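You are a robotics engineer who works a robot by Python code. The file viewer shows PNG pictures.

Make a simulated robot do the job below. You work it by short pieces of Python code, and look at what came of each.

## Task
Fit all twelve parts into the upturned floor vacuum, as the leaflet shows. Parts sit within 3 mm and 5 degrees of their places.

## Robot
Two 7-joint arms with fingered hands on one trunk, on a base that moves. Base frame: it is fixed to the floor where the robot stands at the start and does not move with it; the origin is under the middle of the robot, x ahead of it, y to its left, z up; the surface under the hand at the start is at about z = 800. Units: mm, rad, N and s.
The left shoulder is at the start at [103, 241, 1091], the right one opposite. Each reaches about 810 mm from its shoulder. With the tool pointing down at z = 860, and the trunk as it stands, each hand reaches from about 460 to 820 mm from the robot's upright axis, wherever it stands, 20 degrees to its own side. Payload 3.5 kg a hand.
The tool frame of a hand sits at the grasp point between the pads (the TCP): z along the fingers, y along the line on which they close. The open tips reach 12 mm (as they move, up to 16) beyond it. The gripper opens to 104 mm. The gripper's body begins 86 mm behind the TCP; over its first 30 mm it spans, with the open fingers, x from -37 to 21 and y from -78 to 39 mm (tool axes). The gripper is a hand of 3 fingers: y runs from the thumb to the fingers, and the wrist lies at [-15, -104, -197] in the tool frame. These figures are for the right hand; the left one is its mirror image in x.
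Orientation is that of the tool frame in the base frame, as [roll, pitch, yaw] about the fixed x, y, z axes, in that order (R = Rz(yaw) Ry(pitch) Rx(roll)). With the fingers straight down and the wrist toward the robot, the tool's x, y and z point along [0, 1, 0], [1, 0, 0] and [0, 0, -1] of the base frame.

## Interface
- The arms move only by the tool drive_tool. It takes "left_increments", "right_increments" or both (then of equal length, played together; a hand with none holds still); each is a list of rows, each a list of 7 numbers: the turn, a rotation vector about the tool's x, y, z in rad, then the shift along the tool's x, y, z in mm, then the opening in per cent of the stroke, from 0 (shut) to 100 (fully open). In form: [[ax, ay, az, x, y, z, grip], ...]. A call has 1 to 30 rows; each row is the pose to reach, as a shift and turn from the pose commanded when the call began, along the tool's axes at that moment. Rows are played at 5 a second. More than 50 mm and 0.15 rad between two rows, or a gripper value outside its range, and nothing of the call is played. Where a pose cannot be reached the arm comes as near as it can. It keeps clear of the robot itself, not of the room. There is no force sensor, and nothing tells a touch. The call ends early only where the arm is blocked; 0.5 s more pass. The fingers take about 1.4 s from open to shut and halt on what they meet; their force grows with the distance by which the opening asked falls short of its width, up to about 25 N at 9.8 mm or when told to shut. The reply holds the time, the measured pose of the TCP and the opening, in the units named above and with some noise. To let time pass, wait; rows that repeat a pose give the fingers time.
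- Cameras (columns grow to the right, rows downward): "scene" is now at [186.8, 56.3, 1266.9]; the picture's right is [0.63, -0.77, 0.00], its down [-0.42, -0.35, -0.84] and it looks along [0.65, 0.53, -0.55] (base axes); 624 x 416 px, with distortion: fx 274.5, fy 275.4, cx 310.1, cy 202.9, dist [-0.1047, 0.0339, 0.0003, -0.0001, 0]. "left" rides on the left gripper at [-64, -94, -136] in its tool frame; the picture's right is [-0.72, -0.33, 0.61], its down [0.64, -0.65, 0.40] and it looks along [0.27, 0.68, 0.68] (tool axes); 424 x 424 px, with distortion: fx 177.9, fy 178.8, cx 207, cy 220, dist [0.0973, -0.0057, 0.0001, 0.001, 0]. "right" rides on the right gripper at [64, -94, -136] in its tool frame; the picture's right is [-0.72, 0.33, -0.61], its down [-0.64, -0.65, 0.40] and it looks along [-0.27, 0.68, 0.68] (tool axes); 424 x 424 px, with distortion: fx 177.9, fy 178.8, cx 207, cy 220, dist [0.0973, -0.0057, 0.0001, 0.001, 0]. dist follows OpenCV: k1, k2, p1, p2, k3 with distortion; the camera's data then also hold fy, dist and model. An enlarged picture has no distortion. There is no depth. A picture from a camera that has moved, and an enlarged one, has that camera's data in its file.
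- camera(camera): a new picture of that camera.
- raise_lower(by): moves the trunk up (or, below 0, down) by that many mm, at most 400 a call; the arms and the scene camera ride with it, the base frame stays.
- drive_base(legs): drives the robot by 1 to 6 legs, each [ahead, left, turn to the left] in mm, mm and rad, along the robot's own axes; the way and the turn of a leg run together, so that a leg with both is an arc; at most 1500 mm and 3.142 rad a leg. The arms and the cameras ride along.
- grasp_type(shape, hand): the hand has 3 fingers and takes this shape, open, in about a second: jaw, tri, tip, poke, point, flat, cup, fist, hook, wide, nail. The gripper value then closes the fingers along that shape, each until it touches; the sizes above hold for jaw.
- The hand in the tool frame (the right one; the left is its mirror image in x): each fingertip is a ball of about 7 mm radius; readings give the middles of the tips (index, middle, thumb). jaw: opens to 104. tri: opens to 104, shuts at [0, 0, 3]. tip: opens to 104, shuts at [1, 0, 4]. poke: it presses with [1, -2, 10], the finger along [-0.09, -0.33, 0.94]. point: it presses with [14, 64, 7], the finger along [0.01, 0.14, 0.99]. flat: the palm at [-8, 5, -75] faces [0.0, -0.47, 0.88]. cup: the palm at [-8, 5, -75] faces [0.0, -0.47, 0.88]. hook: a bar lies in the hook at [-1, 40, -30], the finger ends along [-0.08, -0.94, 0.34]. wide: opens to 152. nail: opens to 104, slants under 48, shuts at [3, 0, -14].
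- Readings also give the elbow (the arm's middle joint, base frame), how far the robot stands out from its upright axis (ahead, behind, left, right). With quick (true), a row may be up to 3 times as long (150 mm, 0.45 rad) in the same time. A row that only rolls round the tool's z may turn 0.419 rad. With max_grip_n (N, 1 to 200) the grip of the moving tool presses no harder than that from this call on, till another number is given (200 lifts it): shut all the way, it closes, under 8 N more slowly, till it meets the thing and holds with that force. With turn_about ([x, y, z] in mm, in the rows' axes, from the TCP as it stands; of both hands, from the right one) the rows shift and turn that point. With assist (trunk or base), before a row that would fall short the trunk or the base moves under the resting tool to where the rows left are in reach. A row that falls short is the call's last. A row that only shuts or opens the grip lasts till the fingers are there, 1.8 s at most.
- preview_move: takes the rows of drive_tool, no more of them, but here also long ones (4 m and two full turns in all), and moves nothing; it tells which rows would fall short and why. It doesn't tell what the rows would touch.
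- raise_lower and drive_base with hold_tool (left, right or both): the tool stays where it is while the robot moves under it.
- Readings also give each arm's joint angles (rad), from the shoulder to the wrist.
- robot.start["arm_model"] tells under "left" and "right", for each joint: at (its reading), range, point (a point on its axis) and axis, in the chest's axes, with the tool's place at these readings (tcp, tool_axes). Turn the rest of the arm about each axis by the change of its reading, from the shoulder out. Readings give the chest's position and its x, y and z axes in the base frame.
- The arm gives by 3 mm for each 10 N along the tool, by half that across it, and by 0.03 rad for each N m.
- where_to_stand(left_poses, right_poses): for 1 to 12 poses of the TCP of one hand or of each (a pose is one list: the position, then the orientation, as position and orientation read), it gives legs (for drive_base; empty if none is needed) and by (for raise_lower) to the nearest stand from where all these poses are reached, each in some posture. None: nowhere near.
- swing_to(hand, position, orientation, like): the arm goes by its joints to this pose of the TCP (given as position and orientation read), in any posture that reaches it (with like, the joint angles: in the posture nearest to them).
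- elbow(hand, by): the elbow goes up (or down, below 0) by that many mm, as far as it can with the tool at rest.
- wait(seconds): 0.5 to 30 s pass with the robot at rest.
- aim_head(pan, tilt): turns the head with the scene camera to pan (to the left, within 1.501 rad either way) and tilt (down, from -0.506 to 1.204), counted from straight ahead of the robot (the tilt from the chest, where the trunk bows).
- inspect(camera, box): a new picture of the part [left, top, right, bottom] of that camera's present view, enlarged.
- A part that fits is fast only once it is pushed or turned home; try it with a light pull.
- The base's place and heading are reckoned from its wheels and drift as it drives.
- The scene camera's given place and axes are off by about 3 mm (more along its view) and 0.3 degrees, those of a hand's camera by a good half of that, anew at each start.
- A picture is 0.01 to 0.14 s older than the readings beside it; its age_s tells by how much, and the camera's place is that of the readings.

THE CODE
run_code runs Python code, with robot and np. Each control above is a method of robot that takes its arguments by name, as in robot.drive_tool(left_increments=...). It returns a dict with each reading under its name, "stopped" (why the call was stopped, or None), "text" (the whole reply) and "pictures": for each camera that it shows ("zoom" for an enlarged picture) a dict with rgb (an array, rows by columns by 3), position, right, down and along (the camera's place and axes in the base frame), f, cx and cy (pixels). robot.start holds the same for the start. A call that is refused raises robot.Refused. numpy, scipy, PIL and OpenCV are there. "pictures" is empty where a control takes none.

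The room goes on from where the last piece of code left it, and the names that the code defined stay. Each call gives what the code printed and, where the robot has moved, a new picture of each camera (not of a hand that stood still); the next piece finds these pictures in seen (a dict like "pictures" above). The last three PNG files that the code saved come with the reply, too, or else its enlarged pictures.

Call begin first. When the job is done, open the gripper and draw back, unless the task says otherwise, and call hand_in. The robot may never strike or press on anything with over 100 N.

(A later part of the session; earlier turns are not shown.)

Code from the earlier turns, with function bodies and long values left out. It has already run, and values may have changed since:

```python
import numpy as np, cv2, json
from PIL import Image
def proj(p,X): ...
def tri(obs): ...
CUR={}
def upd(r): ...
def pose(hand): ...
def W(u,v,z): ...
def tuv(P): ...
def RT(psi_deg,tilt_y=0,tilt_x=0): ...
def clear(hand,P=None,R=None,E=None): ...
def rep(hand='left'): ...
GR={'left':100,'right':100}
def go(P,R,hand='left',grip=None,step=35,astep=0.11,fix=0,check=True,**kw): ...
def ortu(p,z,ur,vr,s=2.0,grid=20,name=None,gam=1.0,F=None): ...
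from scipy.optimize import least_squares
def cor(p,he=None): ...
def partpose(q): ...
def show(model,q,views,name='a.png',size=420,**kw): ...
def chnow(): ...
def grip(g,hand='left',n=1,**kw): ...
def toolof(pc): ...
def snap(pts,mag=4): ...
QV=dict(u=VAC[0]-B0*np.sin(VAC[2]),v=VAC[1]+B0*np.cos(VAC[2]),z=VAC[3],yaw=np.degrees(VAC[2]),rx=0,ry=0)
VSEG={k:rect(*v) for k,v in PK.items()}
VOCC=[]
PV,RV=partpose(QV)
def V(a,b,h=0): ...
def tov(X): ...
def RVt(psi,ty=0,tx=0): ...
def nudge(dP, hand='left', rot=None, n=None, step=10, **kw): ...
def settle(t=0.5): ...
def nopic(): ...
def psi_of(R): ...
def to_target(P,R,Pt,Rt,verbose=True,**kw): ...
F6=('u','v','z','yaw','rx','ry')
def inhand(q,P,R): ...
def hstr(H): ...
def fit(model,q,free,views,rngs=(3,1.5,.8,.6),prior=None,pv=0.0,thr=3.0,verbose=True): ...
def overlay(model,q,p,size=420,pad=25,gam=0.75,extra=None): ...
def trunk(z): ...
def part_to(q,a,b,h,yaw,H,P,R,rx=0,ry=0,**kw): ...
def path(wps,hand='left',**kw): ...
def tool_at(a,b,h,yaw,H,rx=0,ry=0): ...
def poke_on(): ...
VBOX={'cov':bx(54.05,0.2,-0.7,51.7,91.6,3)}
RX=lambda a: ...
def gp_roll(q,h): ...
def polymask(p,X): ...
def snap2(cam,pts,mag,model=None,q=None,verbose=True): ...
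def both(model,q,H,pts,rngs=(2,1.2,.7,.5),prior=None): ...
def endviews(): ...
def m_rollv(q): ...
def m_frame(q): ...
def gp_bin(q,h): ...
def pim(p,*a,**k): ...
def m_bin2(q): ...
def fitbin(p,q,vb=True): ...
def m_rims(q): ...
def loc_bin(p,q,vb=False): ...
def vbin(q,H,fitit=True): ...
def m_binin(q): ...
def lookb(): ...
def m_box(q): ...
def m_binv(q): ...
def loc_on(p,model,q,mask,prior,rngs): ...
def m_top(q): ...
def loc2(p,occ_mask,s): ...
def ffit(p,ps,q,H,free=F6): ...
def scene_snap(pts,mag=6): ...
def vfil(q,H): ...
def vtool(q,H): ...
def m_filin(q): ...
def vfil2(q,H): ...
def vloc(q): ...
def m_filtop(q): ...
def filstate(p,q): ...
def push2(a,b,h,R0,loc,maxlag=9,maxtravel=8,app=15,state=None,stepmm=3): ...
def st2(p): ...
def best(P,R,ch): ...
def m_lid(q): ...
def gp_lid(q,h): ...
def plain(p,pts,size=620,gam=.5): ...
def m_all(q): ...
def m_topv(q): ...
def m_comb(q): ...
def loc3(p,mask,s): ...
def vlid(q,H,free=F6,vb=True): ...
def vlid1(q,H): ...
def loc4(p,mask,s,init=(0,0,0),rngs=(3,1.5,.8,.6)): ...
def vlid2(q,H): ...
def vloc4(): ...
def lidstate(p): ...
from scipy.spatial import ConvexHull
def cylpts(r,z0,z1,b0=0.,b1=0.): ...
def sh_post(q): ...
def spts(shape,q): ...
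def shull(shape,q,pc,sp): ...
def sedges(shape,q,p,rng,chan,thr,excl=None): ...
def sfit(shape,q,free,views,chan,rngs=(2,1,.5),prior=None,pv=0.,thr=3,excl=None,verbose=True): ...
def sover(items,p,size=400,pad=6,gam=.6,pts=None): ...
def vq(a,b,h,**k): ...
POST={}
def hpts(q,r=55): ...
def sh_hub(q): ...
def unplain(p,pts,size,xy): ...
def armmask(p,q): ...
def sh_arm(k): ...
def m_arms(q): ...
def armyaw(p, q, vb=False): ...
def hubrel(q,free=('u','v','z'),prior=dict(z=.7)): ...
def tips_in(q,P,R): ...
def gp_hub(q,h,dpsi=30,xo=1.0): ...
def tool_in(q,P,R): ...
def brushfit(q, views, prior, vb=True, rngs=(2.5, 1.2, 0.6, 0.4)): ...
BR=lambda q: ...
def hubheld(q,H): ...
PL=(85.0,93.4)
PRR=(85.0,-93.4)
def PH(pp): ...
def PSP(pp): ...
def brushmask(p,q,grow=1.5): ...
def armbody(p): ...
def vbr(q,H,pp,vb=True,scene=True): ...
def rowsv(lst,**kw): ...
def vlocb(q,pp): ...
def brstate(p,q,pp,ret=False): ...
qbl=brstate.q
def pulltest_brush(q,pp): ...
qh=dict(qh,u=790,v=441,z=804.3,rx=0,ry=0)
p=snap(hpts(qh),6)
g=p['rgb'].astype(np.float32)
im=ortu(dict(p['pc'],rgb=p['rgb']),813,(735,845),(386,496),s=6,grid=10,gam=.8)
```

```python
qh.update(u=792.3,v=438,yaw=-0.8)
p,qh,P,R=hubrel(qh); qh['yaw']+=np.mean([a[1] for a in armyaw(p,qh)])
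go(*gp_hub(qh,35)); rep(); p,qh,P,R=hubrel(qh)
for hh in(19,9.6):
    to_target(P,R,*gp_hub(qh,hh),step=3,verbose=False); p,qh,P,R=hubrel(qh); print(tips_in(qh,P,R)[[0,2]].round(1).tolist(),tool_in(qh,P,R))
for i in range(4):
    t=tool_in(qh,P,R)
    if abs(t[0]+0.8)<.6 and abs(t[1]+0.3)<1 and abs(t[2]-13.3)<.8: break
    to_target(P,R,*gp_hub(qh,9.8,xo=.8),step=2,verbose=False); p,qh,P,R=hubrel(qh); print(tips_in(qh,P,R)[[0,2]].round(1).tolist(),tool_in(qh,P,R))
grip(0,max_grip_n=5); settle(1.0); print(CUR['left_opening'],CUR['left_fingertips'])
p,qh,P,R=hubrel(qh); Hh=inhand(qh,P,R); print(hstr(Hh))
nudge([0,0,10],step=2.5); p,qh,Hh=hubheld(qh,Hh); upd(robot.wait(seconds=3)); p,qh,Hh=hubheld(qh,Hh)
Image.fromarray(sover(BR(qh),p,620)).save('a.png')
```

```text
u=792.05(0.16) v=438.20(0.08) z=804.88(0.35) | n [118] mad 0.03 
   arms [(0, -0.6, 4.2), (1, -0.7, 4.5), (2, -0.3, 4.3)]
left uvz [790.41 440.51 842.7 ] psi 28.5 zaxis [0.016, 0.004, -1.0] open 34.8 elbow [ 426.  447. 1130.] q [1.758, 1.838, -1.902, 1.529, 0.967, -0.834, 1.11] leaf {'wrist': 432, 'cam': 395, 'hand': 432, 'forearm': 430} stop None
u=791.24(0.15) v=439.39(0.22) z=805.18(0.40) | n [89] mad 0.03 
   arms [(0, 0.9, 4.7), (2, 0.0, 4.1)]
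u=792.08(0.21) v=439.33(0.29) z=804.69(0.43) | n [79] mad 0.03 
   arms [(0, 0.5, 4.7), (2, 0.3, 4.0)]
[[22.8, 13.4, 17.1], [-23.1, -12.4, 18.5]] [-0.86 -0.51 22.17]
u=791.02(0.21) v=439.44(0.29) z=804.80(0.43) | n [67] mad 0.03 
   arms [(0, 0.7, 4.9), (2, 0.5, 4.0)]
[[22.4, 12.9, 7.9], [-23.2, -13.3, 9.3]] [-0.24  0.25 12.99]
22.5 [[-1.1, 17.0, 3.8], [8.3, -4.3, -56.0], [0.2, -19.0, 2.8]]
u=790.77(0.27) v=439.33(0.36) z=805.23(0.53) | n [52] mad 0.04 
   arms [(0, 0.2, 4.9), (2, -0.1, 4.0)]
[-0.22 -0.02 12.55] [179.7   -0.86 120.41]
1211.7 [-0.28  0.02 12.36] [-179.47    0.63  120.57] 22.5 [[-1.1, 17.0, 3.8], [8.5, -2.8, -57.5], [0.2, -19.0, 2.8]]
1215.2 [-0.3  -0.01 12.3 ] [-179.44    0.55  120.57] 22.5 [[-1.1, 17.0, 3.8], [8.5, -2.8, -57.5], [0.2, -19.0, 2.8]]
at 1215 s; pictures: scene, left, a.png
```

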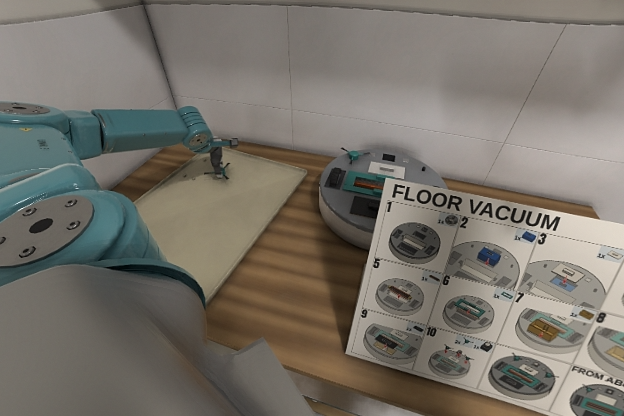

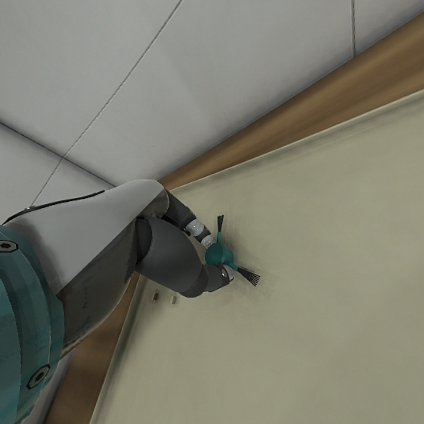

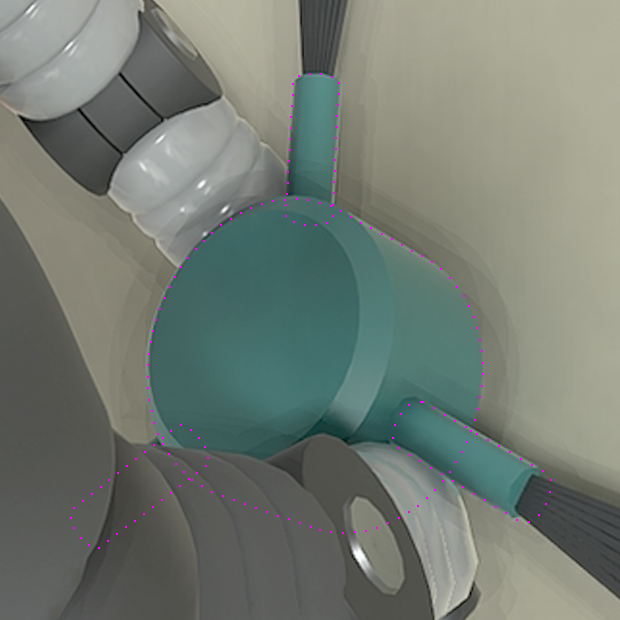

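```python
P0,R0=pose('left'); Pt,Rt=tool_at(*PRR,21,-60,Hh); print(psi_of(Rt),clear('left',Pt,Rt,W(576,78,1052)))
path([(P0+[0,0,40],R0,10),(W(810,340,915),RT(5,0,-1),18),(W(850,200,940),RT(-20,0,-1),20)])
path([(V(65,50,67),Rt,20),(Pt+[0,0,30],Rt,20),(Pt,Rt,7)]); rep()
def PH(pp): return np.array([V(np.clip(pp[0]+a,-60,140),np.clip(pp[1]+b,-140,140),0) for a in(-120,55) for b in((-130,40) if pp[1]>0 else (-50,110))]+[V(pp[0]+a,pp[1]+b,35) for a in(-25,25) for b in(-25,25)])
p,ps,qh,Hh,P,R=vbr(qh,Hh,PRR)
it=BR(qh)+[(sh_post,POST['R'])]; Image.fromarray(np.hstack([sover(it,p,620),sover(it,ps,620)])).save('a.png')
mm=lambda q:{'boxes':list(VBOX.values()),'segs':[x for v in VSEG.values() for x in v],'occ':VOCC}
Image.fromarray(np.hstack([overlay(mm,QV,p,size=620,pad=0),overlay(mm,QV,ps,size=620,pad=0)])).save('b.png')
```

```text
-28.9581468767438 {'wrist': 249, 'cam': 214, 'hand': 249, 'forearm': 80}
left uvz [ 905.8  -114.93  906.  ] psi -28.9 zaxis [-0.006, 0.007, -1.0] open 23.4 elbow [ 604.  117. 1120.] q [1.677, 0.511, -1.529, 0.689, 1.325, -0.911, 0.335] leaf {'wrist': 247, 'cam': 213, 'hand': 247, 'forearm': 131} stop None
   loc (array([0.1, 1.1, 0.5]), 353, np.float64(0.08)) (array([ 2.2,  4.5, -2.3]), 365, np.float64(0.1)) [50, 19, 0, 9, 24, 12, 0, 0] mad 0.05
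brush [ 85.38 -95.15  21.97] yaw -59.1 rx -0.8 ry 1.3 | tcp [ 85.52 -94.78  33.76] H [-0.43  0.13 11.79] [179.17  -0.85 119.78] 23.4
at 1225 s; pictures: scene, left, a.png, b.png
```

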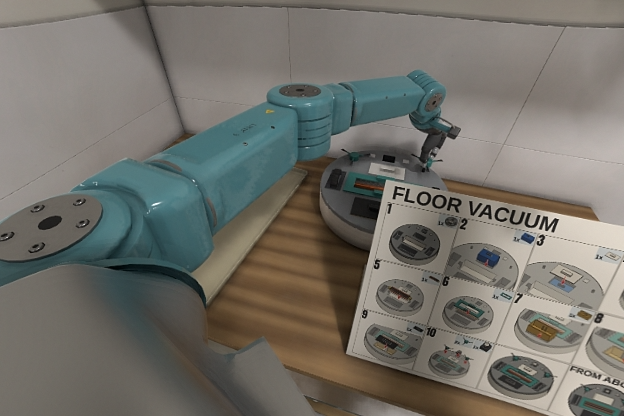

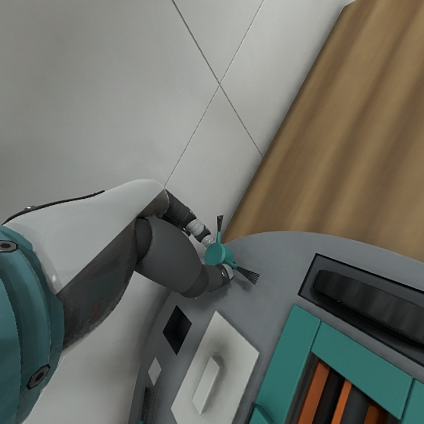

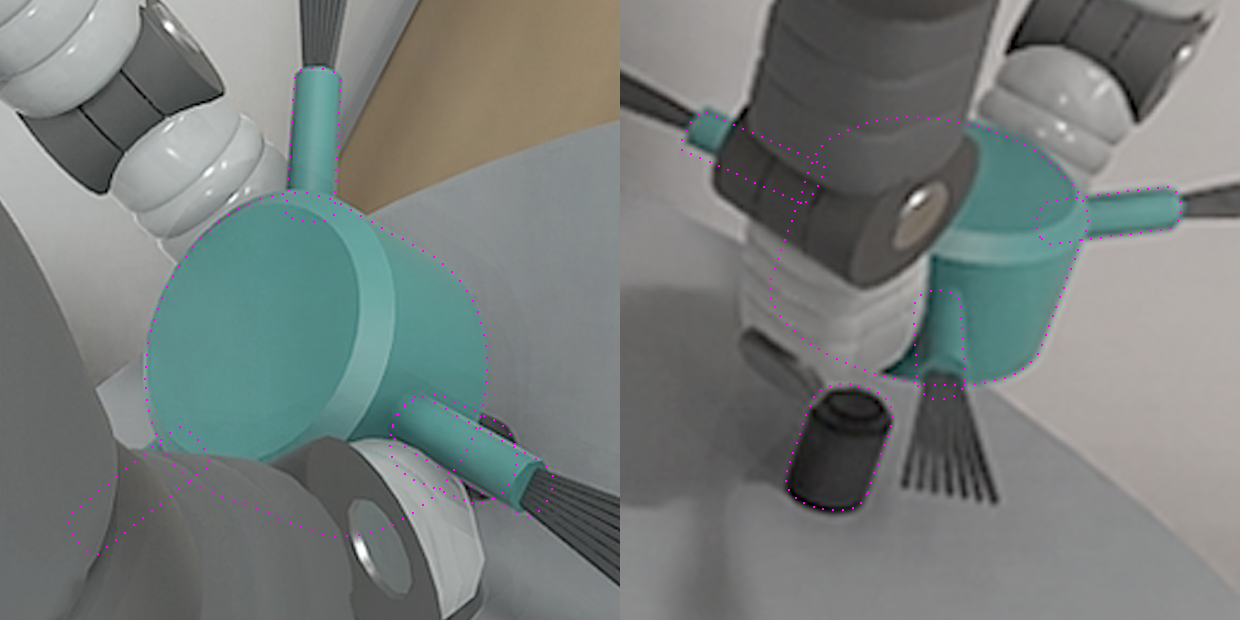

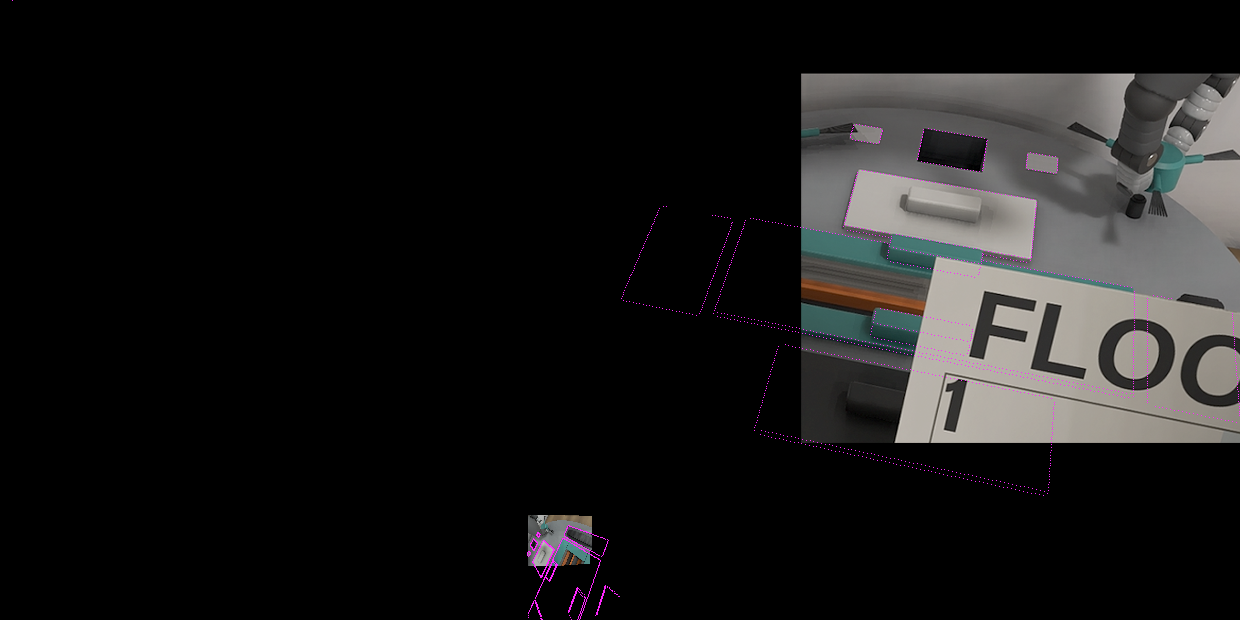

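```python
def hubcentre(pp,h=12.8,n=5):
    global p,ps,qh,Hh,P,R
    for i in range(n):
        Pp=partpose(qh)[0]; e=np.r_[pp,h]-tov(Pp)
        if i==0 or max(abs(qh['rx']),abs(qh['ry']))>1.2: part_to(qh,*pp,h,-60,Hh,P,R,step=3,verbose=False)
        else: nudge(RV@(e*[.75,.75,.5]),step=3)
        p,ps,qh,Hh,P,R=vbr(qh,Hh,pp); e=tov(partpose(qh)[0])-np.r_[pp,h]
        if np.hypot(e[0],e[1])<.45: return True
    return False
print(hubcentre(PRR)); rep()
it=BR(qh)+[(sh_post,POST['R'])]; Image.fromarray(np.hstack([sover(it,p,620),sover(it,ps,620)])).save('a.png')
```

```text
loc (array([0.2, 1. , 0. ]), 354, np.float64(0.08)) (array([ 1.8,  4.3, -1.9]), 372, np.float64(0.09)) [50, 19, 0, 9, 24, 12, 0, 0] mad 0.03
brush [ 83.57 -92.1   12.9 ] yaw -60.6 rx 1.1 ry -0.2 | tcp [ 83.25 -91.75  24.98] H [-0.2   0.22 12.09] [-179.68   -0.61  120.06] 22.7
   loc (array([2.2, 1.1, 0.9]), 340, np.float64(0.07)) (array([ 1.8,  4.3, -1.9]), 377, np.float64(0.09)) [49, 19, 0, 8, 24, 12, 0, 0] mad 0.03
brush [ 85.93 -93.42  12.89] yaw -60.6 rx 1.2 ry -0.2 | tcp [ 85.81 -93.1   24.75] H [-0.27  0.07 11.86] [-179.59   -0.55  120.11] 22.7
   loc (array([-0.4,  0.6,  1.7]), 343, np.float64(0.07)) (array([ 1.8,  4.3, -1.9]), 377, np.float64(0.09)) [50, 19, 0, 8, 24, 12, 0, 0] mad 0.04
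brush [ 84.96 -93.67  11.88] yaw -60.7 rx 1.2 ry -0.2 | tcp [ 84.81 -93.35  23.77] H [-0.27  0.07 11.89] [-179.58   -0.54  120.11] 22.7
True
left uvz [ 903.98 -115.17  897.1 ] psi -30.2 zaxis [0.017, -0.008, -1.0] open 22.7 elbow [ 602.  130. 1116.] q [1.665, 0.543, -1.58, 0.742, 1.34, -0.845, 0.356] leaf {'wrist': 240, 'cam': 209, 'hand': 240, 'forearm': 134} stop None
at 1228 s; pictures: scene, left, a.png
```

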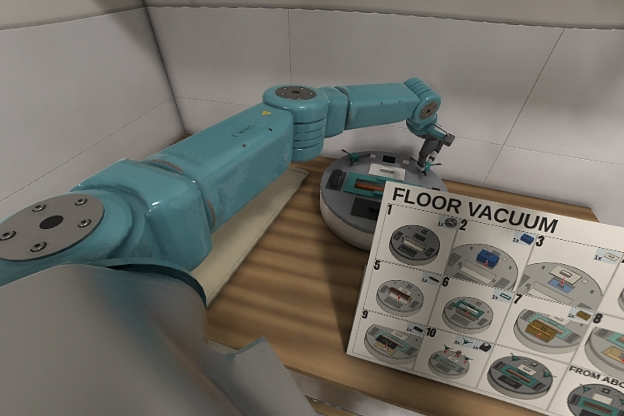

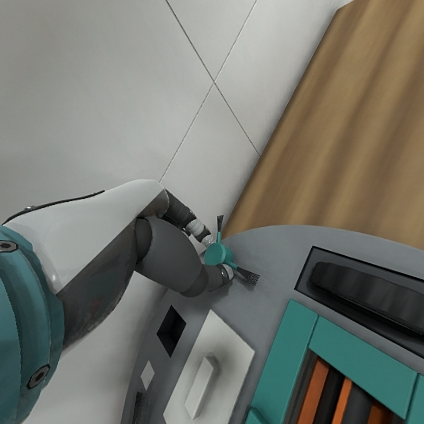

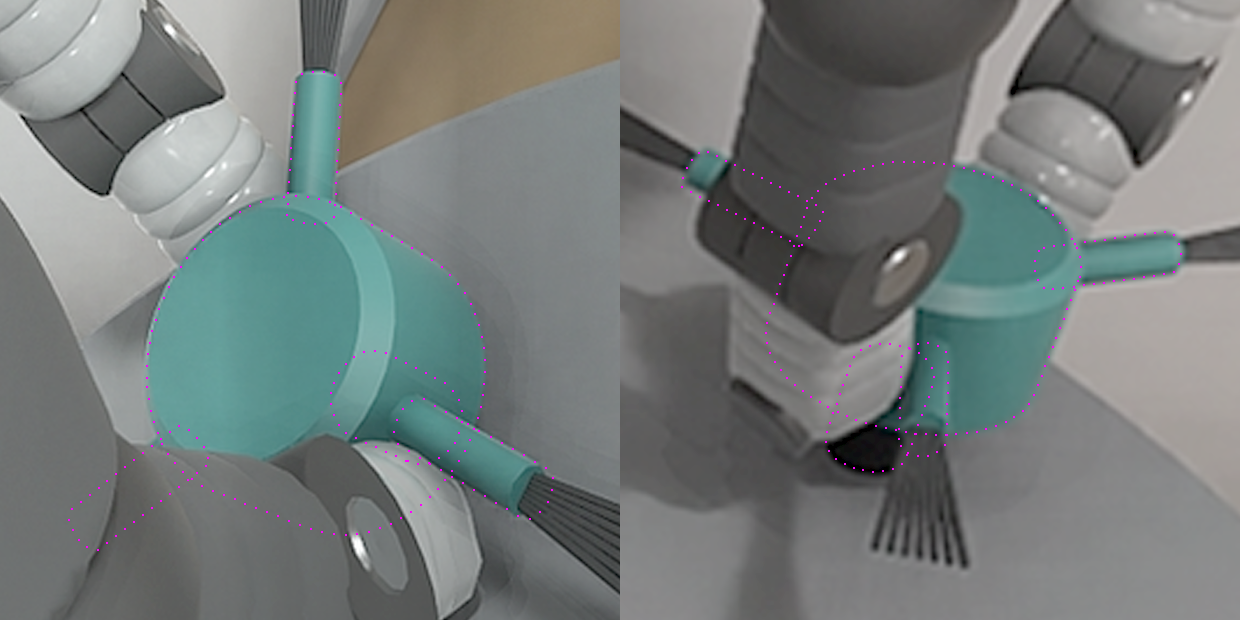

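```python
for i in range(6):
    h=tov(partpose(qh)[0])[2]; dz=min(3.5 if i==0 else 2.7,h-0.9)
    if dz<0.6: break
    e=(np.array(PRR)-tov(partpose(qh)[0])[:2])*.5; z0=P[2]
    nudge(RV@np.r_[e,-dz],step=1.3); p,ps,qh,Hh,P,R=vbr(qh,Hh,PRR,vb=False); print('  dz %.1f hand sank %.1f hub sank %.1f'%(dz,z0-P[2],h-tov(partpose(qh)[0])[2]))
    if h-tov(partpose(qh)[0])[2]<dz-1.6 or max(abs(qh['rx']),abs(qh['ry']))>5: break
rep(); it=BR(qh)+[(sh_post,POST['R'])]; Image.fromarray(np.hstack([sover(it,p,620),sover(it,ps,620)])).save('a.png')
```

```text
brush [ 84.92 -93.42   9.36] yaw -60.7 rx 1.4 ry -0.3 | tcp [ 84.57 -93.05  21.43] H [-0.2   0.27 12.08] [-179.42   -0.52  120.13] 22.7
  dz 3.5 hand sank 2.3 hub sank 2.5
brush [ 85.26 -93.31   5.03] yaw -60.7 rx 1.5 ry -0.3 | tcp [ 84.79 -92.97  17.14] H [-0.11  0.36 12.11] [-179.22   -0.5   120.16] 22.7
  dz 2.7 hand sank 4.3 hub sank 4.3
brush [ 85.5  -93.2    2.96] yaw -61.2 rx 4.2 ry -0.1 | tcp [ 84.41 -93.18  15.04] H [ 0.48  0.73 12.09] [-176.61   -0.72  120.67] 22.3
  dz 2.7 hand sank 2.1 hub sank 2.1
brush [ 85.62 -93.3    0.41] yaw -61.3 rx 2.6 ry -0.3 | tcp [ 84.55 -93.07  12.64] H [ 0.29  0.8  12.24] [-178.16   -0.51  120.81] 22.3
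  dz 2.1 hand sank 2.4 hub sank 2.5
left uvz [ 903.84 -112.96  884.9 ] psi -30.2 zaxis [0.017, -0.008, -1.0] open 22.3 elbow [ 602.  127. 1110.] q [1.642, 0.538, -1.576, 0.731, 1.333, -0.826, 0.354] leaf {'wrist': 239, 'cam': 211, 'hand': 239, 'forearm': 130} stop None
at 1234 s; pictures: scene, left, a.png
```

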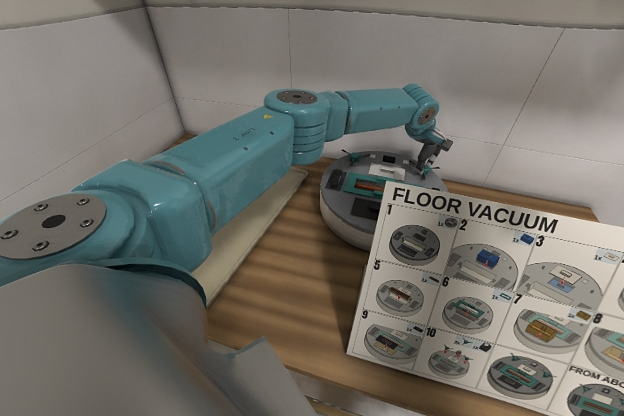

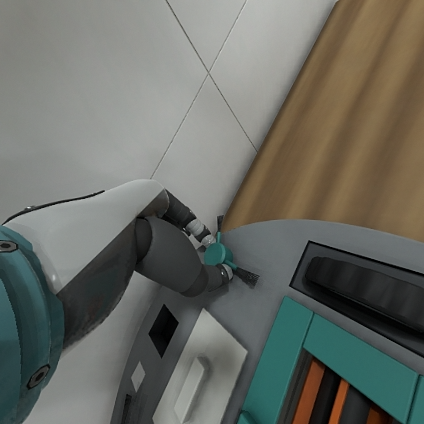

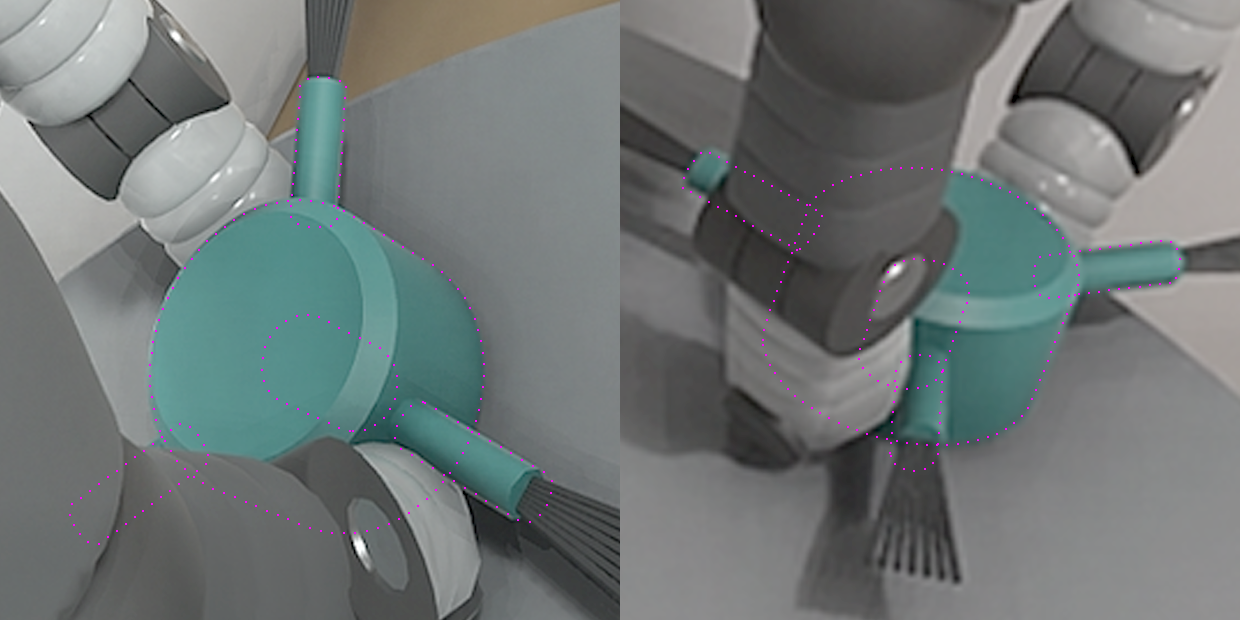

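```python
grip(30,max_grip_n=200); grip(35); nudge([0,0,30],step=5); go(V(62,-75,72),RVt(-35,0,-5)); rep(); go(V(62,-75,72),RVt(-45,0,-22)); rep(); poke_on()
qbr=dict(qh,**vq(*PRR,0.3)); qbr['yaw']=qh['yaw']
p,P,R,n=vlocb(qbr,PRR); print(brstate(p,qbr,PRR)); qbr['yaw']=brstate.q['yaw']
p=push2(PRR[0]+.5,PRR[1],14.5,RVt(-45,0,-22),lambda:vlocb(qbr,PRR),maxlag=8.5,state=lambda p:brstate(p,qbr,PRR)); rep()
go(V(62,-75,72),RVt(-45,0,-22)); p,P,R,n=vlocb(qbr,PRR); print(brstate(p,qbr,PRR)); qbr=brstate.q
Image.fromarray(np.hstack([sover(BR(qbr),p,620),sover(BR(qbr),brstate.ps,620)])).save('b.png')
go(V(62,-75,72),RVt(-33,0,-3)); pulltest_brush(qbr,PRR); rep()
```

```text
left uvz [882.55 -94.98 946.2 ] psi -34.4 zaxis [0.069, -0.049, -0.996] open 35.7 elbow [ 603.  192. 1139.] q [1.728, 0.763, -1.555, 1.122, 1.255, -0.885, 0.459] leaf {'wrist': 224, 'cam': 180, 'hand': 224, 'forearm': 174} stop None
left uvz [881.19 -94.62 944.5 ] psi -44.2 zaxis [0.267, -0.26, -0.928] open 35.7 elbow [ 596.  254. 1119.] q [1.635, 0.949, -1.56, 1.353, 1.11, -0.494, 0.483] leaf {'wrist': 199, 'cam': 160, 'hand': 199, 'forearm': 183} stop None
brush [ 85.23 -93.87  -0.35] yaw -62.8 rx 1.1 ry -0.9 [118, 14, 32, 7, 81, 14, 20, 0]
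over 3 sink -0.68 lag 3.68 tip [ 84.73 -93.18  21.95] n 170 brush [ 85.85 -93.68   0.21] yaw -62.9 rx 0.8 ry -0.6 [71, 10, 7, 0, 58, 14, 9, 0]
over 6 sink -1.29 lag 7.29 tip [ 83.35 -94.06  23.51] n 171 brush [ 85.66 -93.72   0.29] yaw -63.0 rx 0.8 ry -0.6 [73, 9, 7, 0, 57, 14, 10, 0]
over 9 sink -0.71 lag 9.71 tip [ 84.27 -93.21  21.49] n 166 brush [ 85.72 -93.64   0.3 ] yaw -62.9 rx 0.9 ry -0.6 [73, 10, 7, 0, 57, 14, 10, 0]
left uvz [ 905.48 -110.29  911.2 ] psi -44.6 zaxis [0.26, -0.26, -0.93] open 0.0 elbow [ 603.  213. 1100.] q [1.573, 0.822, -1.553, 1.121, 1.262, -0.403, 0.288] leaf {'wrist': 219, 'cam': 192, 'hand': 219, 'forearm': 178} stop None
brush [ 85.68 -93.82   0.28] yaw -62.9 rx 0.9 ry -0.7 [116, 12, 33, 6, 81, 15, 19, 0]
[ 87.69 -94.09  12.84] brush [ 85.89 -93.69  -0.21] yaw -62.8 rx -0.1 ry -0.8 [49, 19, 0, 7, 24, 14, 0, 0] 22.3
[ 88.   -94.28  16.91] brush [ 85.77 -93.67  -0.1 ] yaw -62.7 rx -0.2 ry -0.4 [50, 22, 0, 12, 28, 15, 0, 0] 23.0
left uvz [ 906.68 -115.89  926.5 ] psi -32.8 zaxis [0.012, -0.009, -1.0] open 35.4 elbow [ 604.  129. 1132.] q [1.719, 0.548, -1.562, 0.731, 1.401, -0.894, 0.26] leaf {'wrist': 252, 'cam': 210, 'hand': 252, 'forearm': 144} stop None
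at 1269 s; pictures: scene, left, b.png, a.png
```

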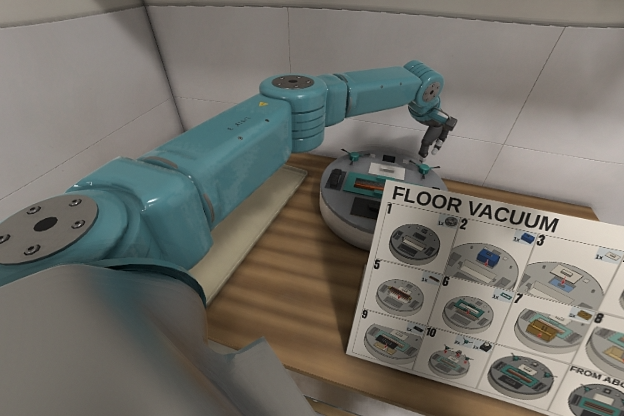

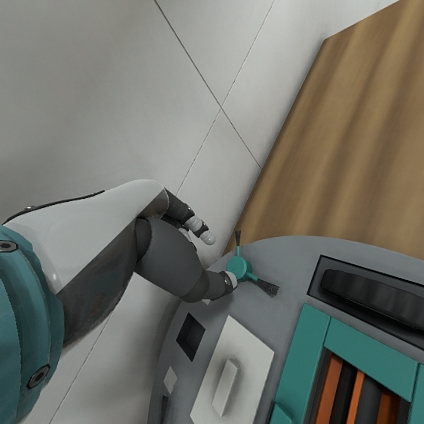

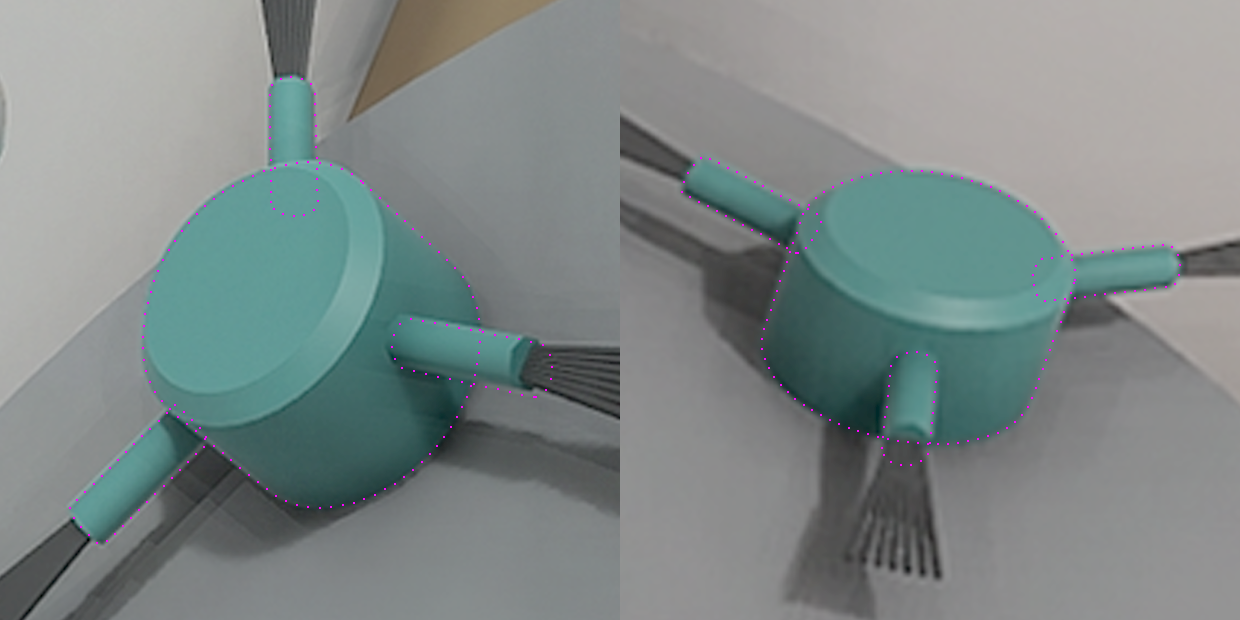

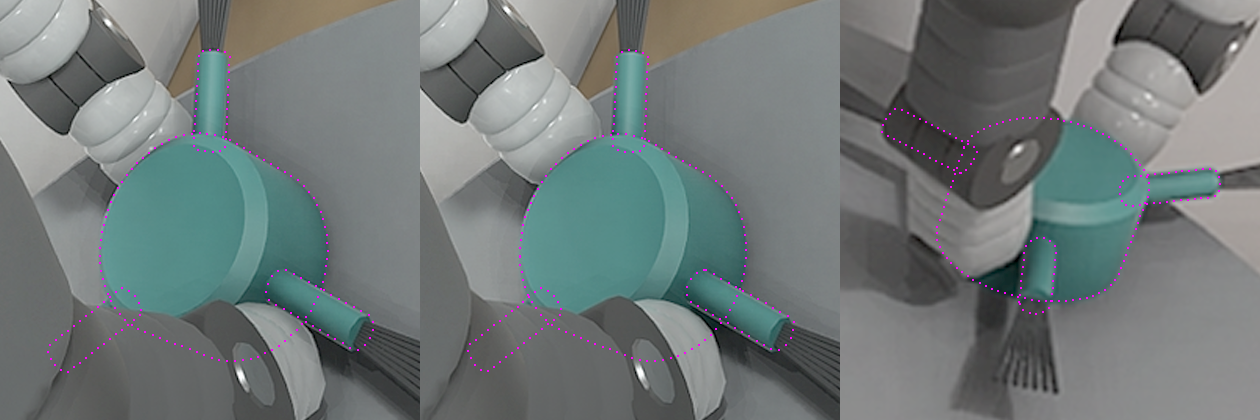

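```python
go(V(50,0,90),RVt(-30)); go(W(760,200,980),RT(-40)); upd(robot.grasp_type(shape='tri',hand='left')); GR['left']=100; grip(45); trunk(1220)
go(W(640,350,960),RT(-55)); rep()
qc=dict(u=482,v=453,z=804.5,yaw=25,rx=0,ry=0,L=32,W=32,H=17,bev=0.6)
CV=[]
for u,v,z,psi in[(540,440,920,-55),(500,460,890,-60)]:
    go(W(u,v,z),RT(psi)); rep(); settle(); p=snap(hpts(dict(qc,z=815),40),6); p['pc']=cor(p); CV.append(p)
Image.fromarray(np.hstack([plain(p,hpts(dict(qc,z=815),22),620,.5) for p in CV])).save('a.png')
c0=chnow()
for psi in(-110,-90,-65,-45,-20,0,25):
    print(psi,[b_ and (b_[0],b_[1]) for b_ in best(W(482,453,828),RT(psi),c0)[:2]])
```

```text
chest [131.8, 31.2, 1220.6] None
left uvz [640.72 352.74 961.4 ] psi -54.9 zaxis [0.003, 0.003, -1.0] open 47.1 elbow [ 318.  485. 1195.] q [1.796, 2.15, -1.806, 1.792, 1.969, -0.983, -0.892] leaf {'wrist': 470, 'cam': 410, 'hand': 381, 'forearm': 470} stop None
left uvz [541.16 439.04 921.6 ] psi -55.3 zaxis [-0.005, -0.002, -1.0] open 47.1 elbow [ 227.  478. 1184.] q [1.817, 2.456, -1.887, 1.742, 2.056, -1.1, -1.274] leaf {'wrist': 556, 'cam': 509, 'hand': 455, 'forearm': 556} stop None
left uvz [501.26 459.06 892.4 ] psi -60.1 zaxis [0.003, 0.0, -1.0] open 47.1 elbow [ 209.  474. 1180.] q [1.803, 2.512, -1.976, 1.672, 2.124, -1.122, -1.525] leaf {'wrist': 582, 'cam': 541, 'hand': 474, 'forearm': 579} stop None
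-110 [(np.float64(0.32), [1.95, 2.24, -2.25, 1.42, 2.03, -1.45, -2.24]), (np.float64(0.25), [-0.9, 0.76, 0.98, 1.42, 1.74, -1.7, -2.16])]
-90 [(np.float64(0.31), [1.76, 2.26, -2.25, 1.47, 2.28, -1.19, -2.11]), (np.float64(0.32), [-0.81, 0.61, 1.11, 1.47, 1.67, -1.68, -1.9])]
-65 [(np.float64(0.25), [1.59, 2.31, -2.27, 1.59, 2.54, -0.85, -1.96]), (np.float64(0.4), [-0.71, 0.42, 1.25, 1.59, 1.55, -1.61, -1.56])]
-45 [(np.float64(0.16), [1.55, 2.4, -2.29, 1.71, 2.61, -0.59, -1.77]), (np.float64(0.49), [-0.66, 0.28, 1.33, 1.71, 1.44, -1.5, -1.28])]
-20 [(np.float64(0.07), [1.52, 2.49, -2.32, 1.89, 2.47, -0.23, -1.33]), (np.float64(0.51), [-0.58, 0.11, 1.39, 1.89, 1.23, -1.38, -0.9])]
0 [(np.float64(0.03), [1.53, 2.54, -2.35, 2.03, 0.46, -0.15, 0.92]), (np.float64(0.44), [-0.67, 0.03, 1.29, 2.03, 1.05, -1.15, -0.48])]
25 [(np.float64(0.02), [1.58, 2.54, -2.38, 2.18, 0.11, -0.57, 1.58]), (np.float64(0.34), [0.37, -0.03, 1.94, 2.18, 0.3, -1.66, -0.88])]
at 1282 s; pictures: scene, right, left, a.png
```

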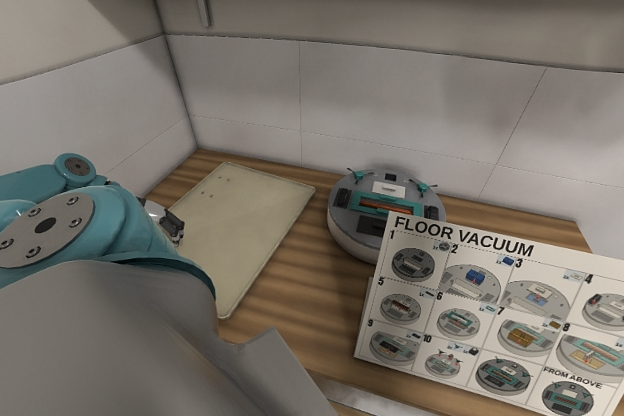

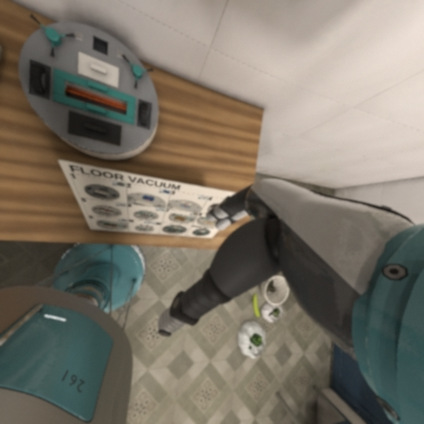

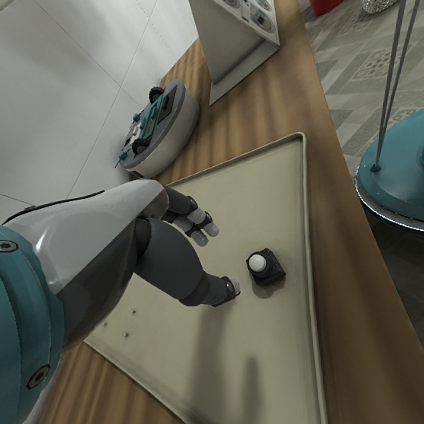

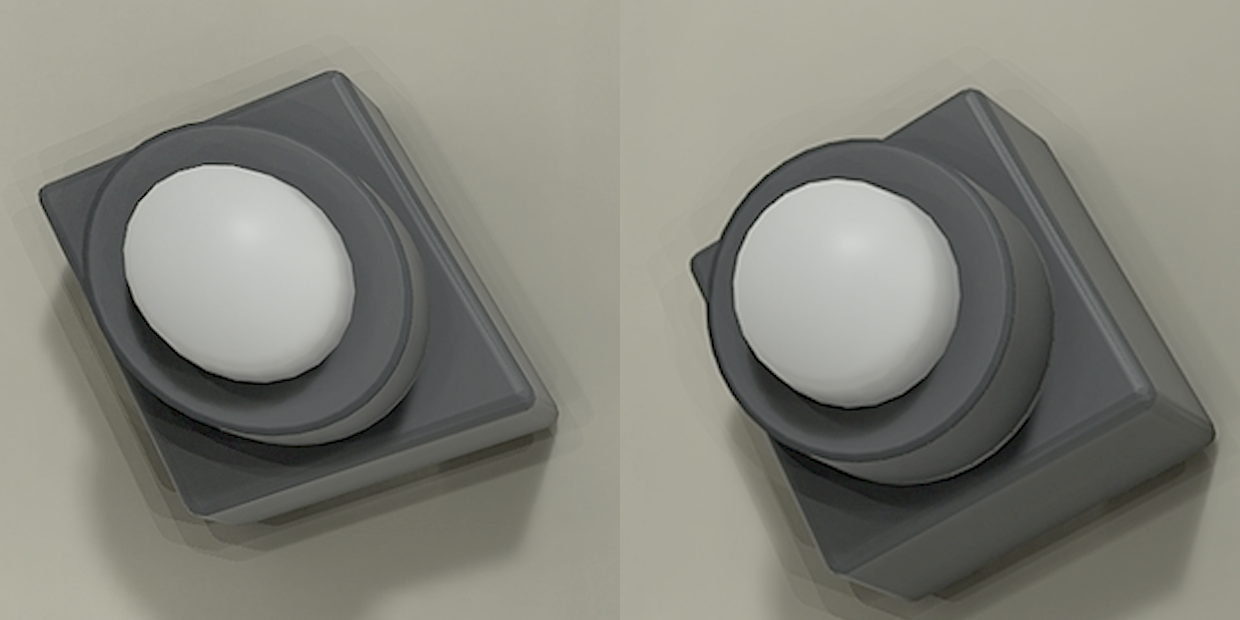

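```python
hp=hpts(dict(qc,z=815),22)
o1=[(40,190),(335,72),(532,400),(190,512),(557,420)]; o2=[(70,262),(350,90),(533,398),(215,572),(595,437)]
X=[]
for x,y in zip(o1,o2):
    r=tri([(CV[0]['pc'],*unplain(CV[0],hp,620,x)),(CV[1]['pc'],*unplain(CV[1],hp,620,y))]); X.append(tuv(r[0])); print(X[-1],r[1])
X=np.array(X); c=X[:4].mean(0); dd=(X[0]+X[3]-X[1]-X[2])/2; yaw=np.degrees(np.arctan2(dd[1],dd[0])); print(c,yaw,np.linalg.norm(dd))
qc.update(u=c[0],v=c[1],yaw=yaw,H=c[2]-804.5)
go(W(c[0]+3,c[1]+3,865),RT(-75)); rep(); settle(); p=snap(hpts(dict(qc,z=815),40),6); p['pc']=cor(p); CV.append(p)
def sh_col(q): return cylpts(q['D']/2,q['H'],q['H']+q['ch'],0,0.5)
_S=np.array([[np.cos(a)*np.cos(e),np.sin(a)*np.cos(e),np.sin(e)] for a in np.linspace(0,2*np.pi,48,endpoint=False) for e in np.linspace(-1.5,1.57,24)])
def sh_ball(q): return _S*q['br']+[0,0,q['bz']]
def hullmask(p,shapes,q,grow=0):
    m=p['hmask'].astype(np.uint8).copy()
    for s in shapes: cv2.fillConvexPoly(m,cv2.convexHull(proj(p['pc'],spts(s,q)).astype(np.int32)),1)
    if grow: m=cv2.dilate(m,np.ones((2*grow+1,2*grow+1),np.uint8))
    return m>0
qc.update(D=27,ch=9,br=9,bz=27)
WH=(.58,.58,.58)
qb_=sfit(sh_ball,qc,['u','v','bz','br'],CV,WH,rngs=(4,2,1,.5),thr=8); qc.update(bz=qb_['bz'],br=qb_['br'],u=qb_['u'],v=qb_['v'])
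for p in CV: p['mask']=hullmask(p,[sh_col,sh_ball],qc,6)
qc=fit(m_box,dict(qc,inner=True,sp=1.0),['u','v','z','yaw','L','W','H'],CV,rngs=(2.5,1.2,.7,.5),pv=0.4,prior=dict(z=1.5),thr=2)
for p in CV: p['mask']=p['hmask']
show(m_box,qc,CV,size=420,pad=8,gam=.5)
Image.fromarray(np.hstack([sover([(sh_col,qc),(sh_ball,qc)],p,420,gam=.5) for p in CV])).save('b.png')
```

```text
[505.58 444.29 817.45] [0.3, 0.3]
[476.62 431.31 817.65] [0.3, 0.3]
[463.21 460.34 817.54] [0.4, 0.4]
[492.83 473.42 816.49] [0.5, 0.5]
[463.05 460.65 802.34] [0.5, 0.5]
[484.56 452.34 817.28] 23.987591448303633 32.063992943318524
left uvz [484.94 455.65 863.4 ] psi -74.8 zaxis [-0.001, -0.001, -1.0] open 47.1 elbow [ 232.  479. 1176.] q [1.817, 2.433, -2.086, 1.581, 2.159, -1.204, -1.796] leaf {'wrist': 581, 'cam': 558, 'hand': 471, 'forearm': 576} stop None
u=483.97(0.13) v=452.25(0.09) bz=26.31(0.32) br=9.39(0.04) | n [73, 102, 35] mad 0.15 
u=483.07(0.42) v=452.58(0.36) z=803.82(1.09) yaw=24.67(0.16) L=32.39(0.17) W=32.25(0.19) H=17.47(0.25) | n 534 mad 0.13 ('pv', [[-0.5, -0.7, -0.4], [-0.0, -0.1, 0.4], [0.6, 0.7, 0.1]])
at 1284 s; pictures: scene, left, a.png, b.png
```

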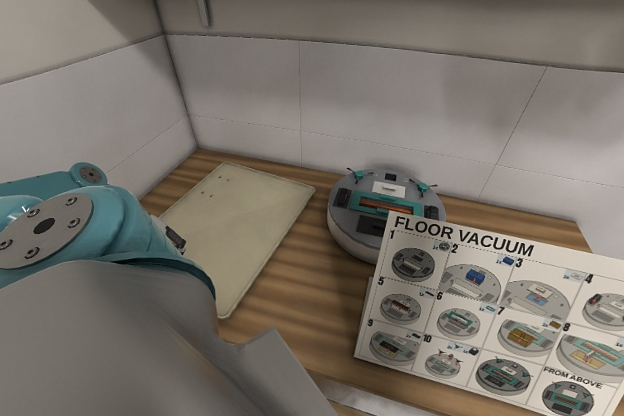

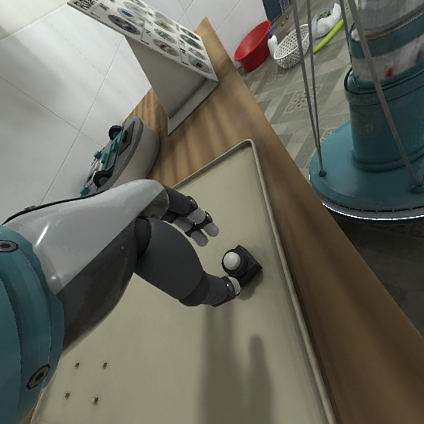

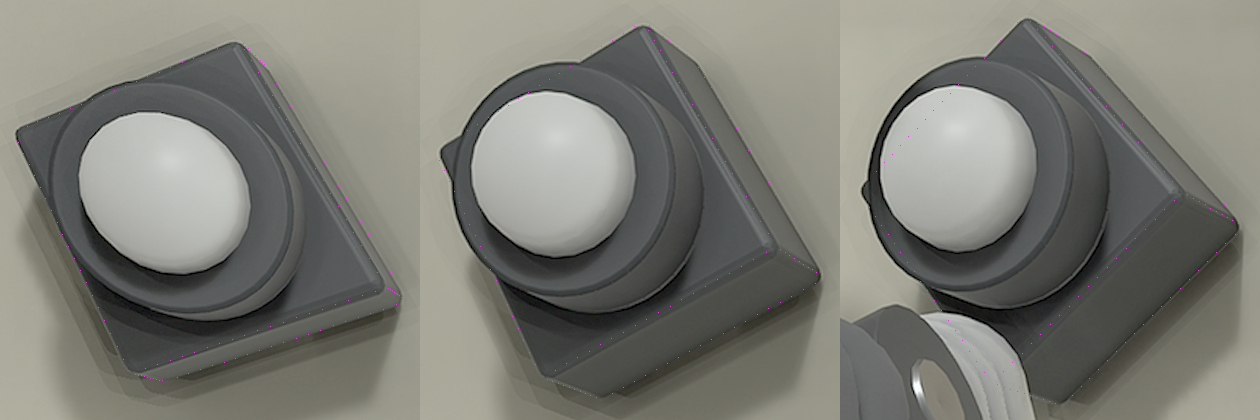

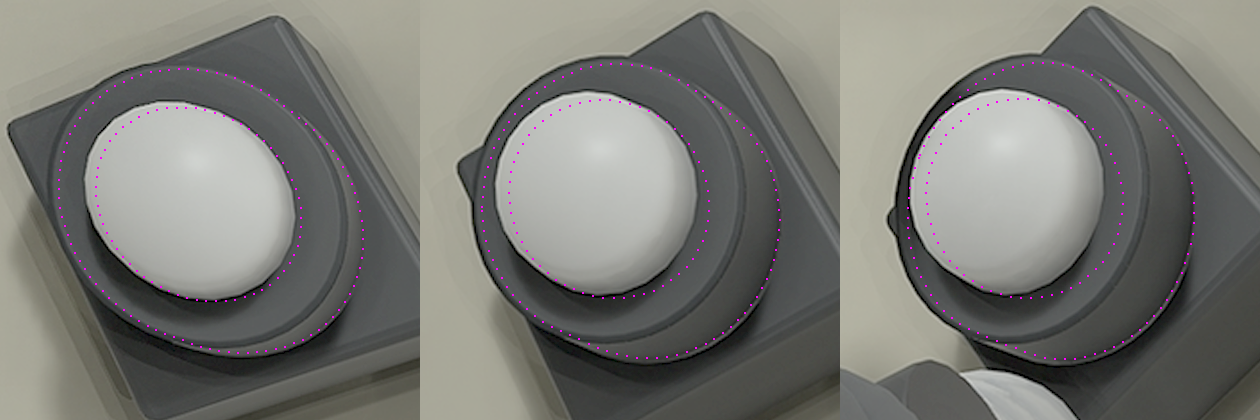

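```python
qc.update(D=28,ch=9.7)
qc=sfit(sh_ball,qc,['bz','br'],CV,WH,rngs=(3,1.5,.5),thr=8)
qc=sfit(sh_col,qc,['D','ch'],CV,None,rngs=(1.2,.6),thr=2,excl=lambda p,q:hullmask(p,[sh_ball],q,4))
ch1150=(np.array([152.4,23.1,1149.5]),np.array([[0.9317,-0.3196,-0.1726],[0.3245,0.9459,0.0],[0.1632,-0.056,0.985]]).T); c0=chnow()
for psi in(-90,-75,-60):
    for ty in(10,15,20,25):
        a=best(V(117.1,0,11),RVt(psi,ty),ch1150)[0]; a2=best(V(117.1,0,60),RVt(psi,ty),ch1150)[0]
        o=[best(W(483,452,832),RT(psi+24.7-k,ty),c0)[0] for k in(0,90)]
        print(psi,ty,'place',a and a[0],a2 and a2[0],'pick',[x and x[0] for x in o])
nopic()
```

```text
bz=28.77(0.13) br=9.30(0.05) | n [22, 61, 40] mad 0.17 
D=28.17(0.08) ch=10.00(0.14) | n [79, 90, 67] mad 0.21 
-90 10 place None None pick [np.float64(0.16), np.float64(0.17)]
-90 15 place None None pick [np.float64(0.13), np.float64(0.11)]
-90 20 place None None pick [np.float64(0.07), np.float64(0.17)]
-90 25 place 0.49 0.57 pick [None, np.float64(0.2)]
-75 10 place None None pick [np.float64(0.1), np.float64(0.31)]
-75 15 place None 0.37 pick [np.float64(0.07), np.float64(0.25)]
-75 20 place 0.6 0.66 pick [None, np.float64(0.17)]
-75 25 place 0.78 0.83 pick [None, np.float64(0.09)]
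-60 10 place 0.41 0.49 pick [np.float64(0.05), np.float64(0.32)]
-60 15 place 0.64 0.69 pick [np.float64(0.03), np.float64(0.3)]
-60 20 place 0.79 0.83 pick [None, np.float64(0.23)]
-60 25 place 0.9 0.94 pick [None, np.float64(0.17)]
at 1284 s; pictures: n.png
```

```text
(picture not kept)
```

```python
def sh_base(q):
    b=q.get('bb',.8); out=[]; S=_S[::7]; S=np.vstack([S,S*[1,1,-1],np.eye(3),-np.eye(3)])
    for sx in(1,-1):
        for sy in(1,-1):
            for z in(b,q['H']-b): out.append(S*b+[sx*(q['L']/2-b),sy*(q['W']/2-b),z])
    X=np.vstack(out); return X[ConvexHull(X).vertices]
CS=[sh_base,sh_col,sh_ball]; CA=lambda q:[(s,q) for s in CS]
def castfit(q,views,prior,free=F6,rngs=(2.5,1.2,.6,.4),use=(0,1,2),vb=True,extra=None):
    q=dict(q); q0=dict(q); free=list(free); dims=any(k not in F6 for k in free)
    for rng in rngs:
        ob=[]
        for p in views:
            ms=[hullmask(p,[sh_col,sh_ball],q,5),hullmask(p,[sh_ball],q,5),p['hmask']]
            if extra: ms[0]=ms[0]|extra(p,q)
            for i in use: ob.append((p,i)+sedges(CS[i],q,p,rng,[None,None,WH][i],[2.5,2.5,6][i],lambda p,q,m=ms[i]:m))
        loc=[s(q) for s in CS]
        def res(x):
            qq=dict(q); qq.update(zip(free,x)); P,R=partpose(qq); out=[np.zeros(0)]; lo=[s(qq) for s in CS] if dims else loc
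            for p,i,pts,ns,pxmm in ob:
                if len(pts): out.append(((pts*ns).sum(1)-(ns@proj(p['pc'],lo[i]@R.T+P).T).max(1))/pxmm)
            out=np.concatenate(out); res.r=out; sc=max(rng/4,.1); out=np.sign(out)*sc*np.sqrt(np.log1p((out/sc)**2))/0.3
            return np.r_[out,[(qq[k]-q0[k])/prior.get(k,30) for k in free]]
        s=least_squares(res,[q[k] for k in free],max_nfev=15); res(s.x); q.update(zip(free,map(float,s.x)))
    sd=np.sqrt(np.diag(np.linalg.pinv(s.jac.T@s.jac))); castfit.n=[len(o[2]) for o in ob]; castfit.mad=np.median(np.abs(res.r))
    if vb: print(' '.join('%s=%.2f(%.2f)'%(k,q[k],x) for k,x in zip(free,sd)),castfit.n,'mad %.2f'%castfit.mad)
    return q
def gp_c(q,h):
    R=RT(q['yaw']-150,15,-1); return W(q['u'],q['v'],q['z']+h)-R@np.array([0,-0.3,3.4]),R
upd(robot.grasp_type(shape='tip',hand='left')) if False else None
go(W(490,452,890),RT(-100,8)); upd(robot.grasp_type(shape='tip',hand='left')); GR['left']=100; grip(40)
go(*gp_c(qc,62)); rep(); settle(); p=snap(hpts(dict(qc,z=815),35),6); p['pc']=cor(p); 
# common per-view offsets, then the dimensions
q_=castfit(qc,[p],dict(z=1),free=('u','v','z','yaw')); p['pc']=dict(p['pc'],position=p['pc']['position']+partpose(qc)[0]-partpose(q_)[0]); CV.append(p)
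for v_ in CV[:3]:
    v_['pc']=cor(v_); q_=castfit(qc,[v_],dict(u=1,v=1,z=1),free=('u','v','z'),vb=False); v_['pc']=dict(v_['pc'],position=v_['pc']['position']+partpose(qc)[0]-partpose(q_)[0])
qc=castfit(dict(qc,bb=.8),CV,dict(L=.3,W=.3,z=.5,bb=.3),free=('u','v','z','yaw','L','W','H','D','ch','bz','br','bb'),rngs=(1,.6,.4))
Image.fromarray(np.hstack([sover(CA(qc),v_,420,gam=.5) for v_ in CV[1:]])).save('a.png')
```

```text
left uvz [479.21 450.86 868.3 ] psi -125.7 zaxis [0.195, -0.168, -0.966] open 41.9 elbow [ 268.  483. 1168.] q [1.881, 2.318, -2.091, 1.478, 2.075, -1.576, -2.595] leaf {'wrist': 577, 'cam': 604, 'hand': 466, 'forearm': 567} stop None
u=483.47(0.07) v=452.35(0.34) z=803.80(0.44) yaw=25.07(0.27) [92, 74, 45] mad 0.08
u=483.09(0.03) v=452.59(0.03) z=803.59(0.14) yaw=24.67(0.15) L=32.48(0.10) W=32.32(0.13) H=17.55(0.20) D=27.86(0.07) ch=10.51(0.18) bz=28.95(0.17) br=9.41(0.03) bb=1.01(0.17) [120, 86, 65, 103, 90, 61, 77, 73, 50, 93, 75, 40] mad 0.07
at 1290 s; pictures: scene, left, a.png
```

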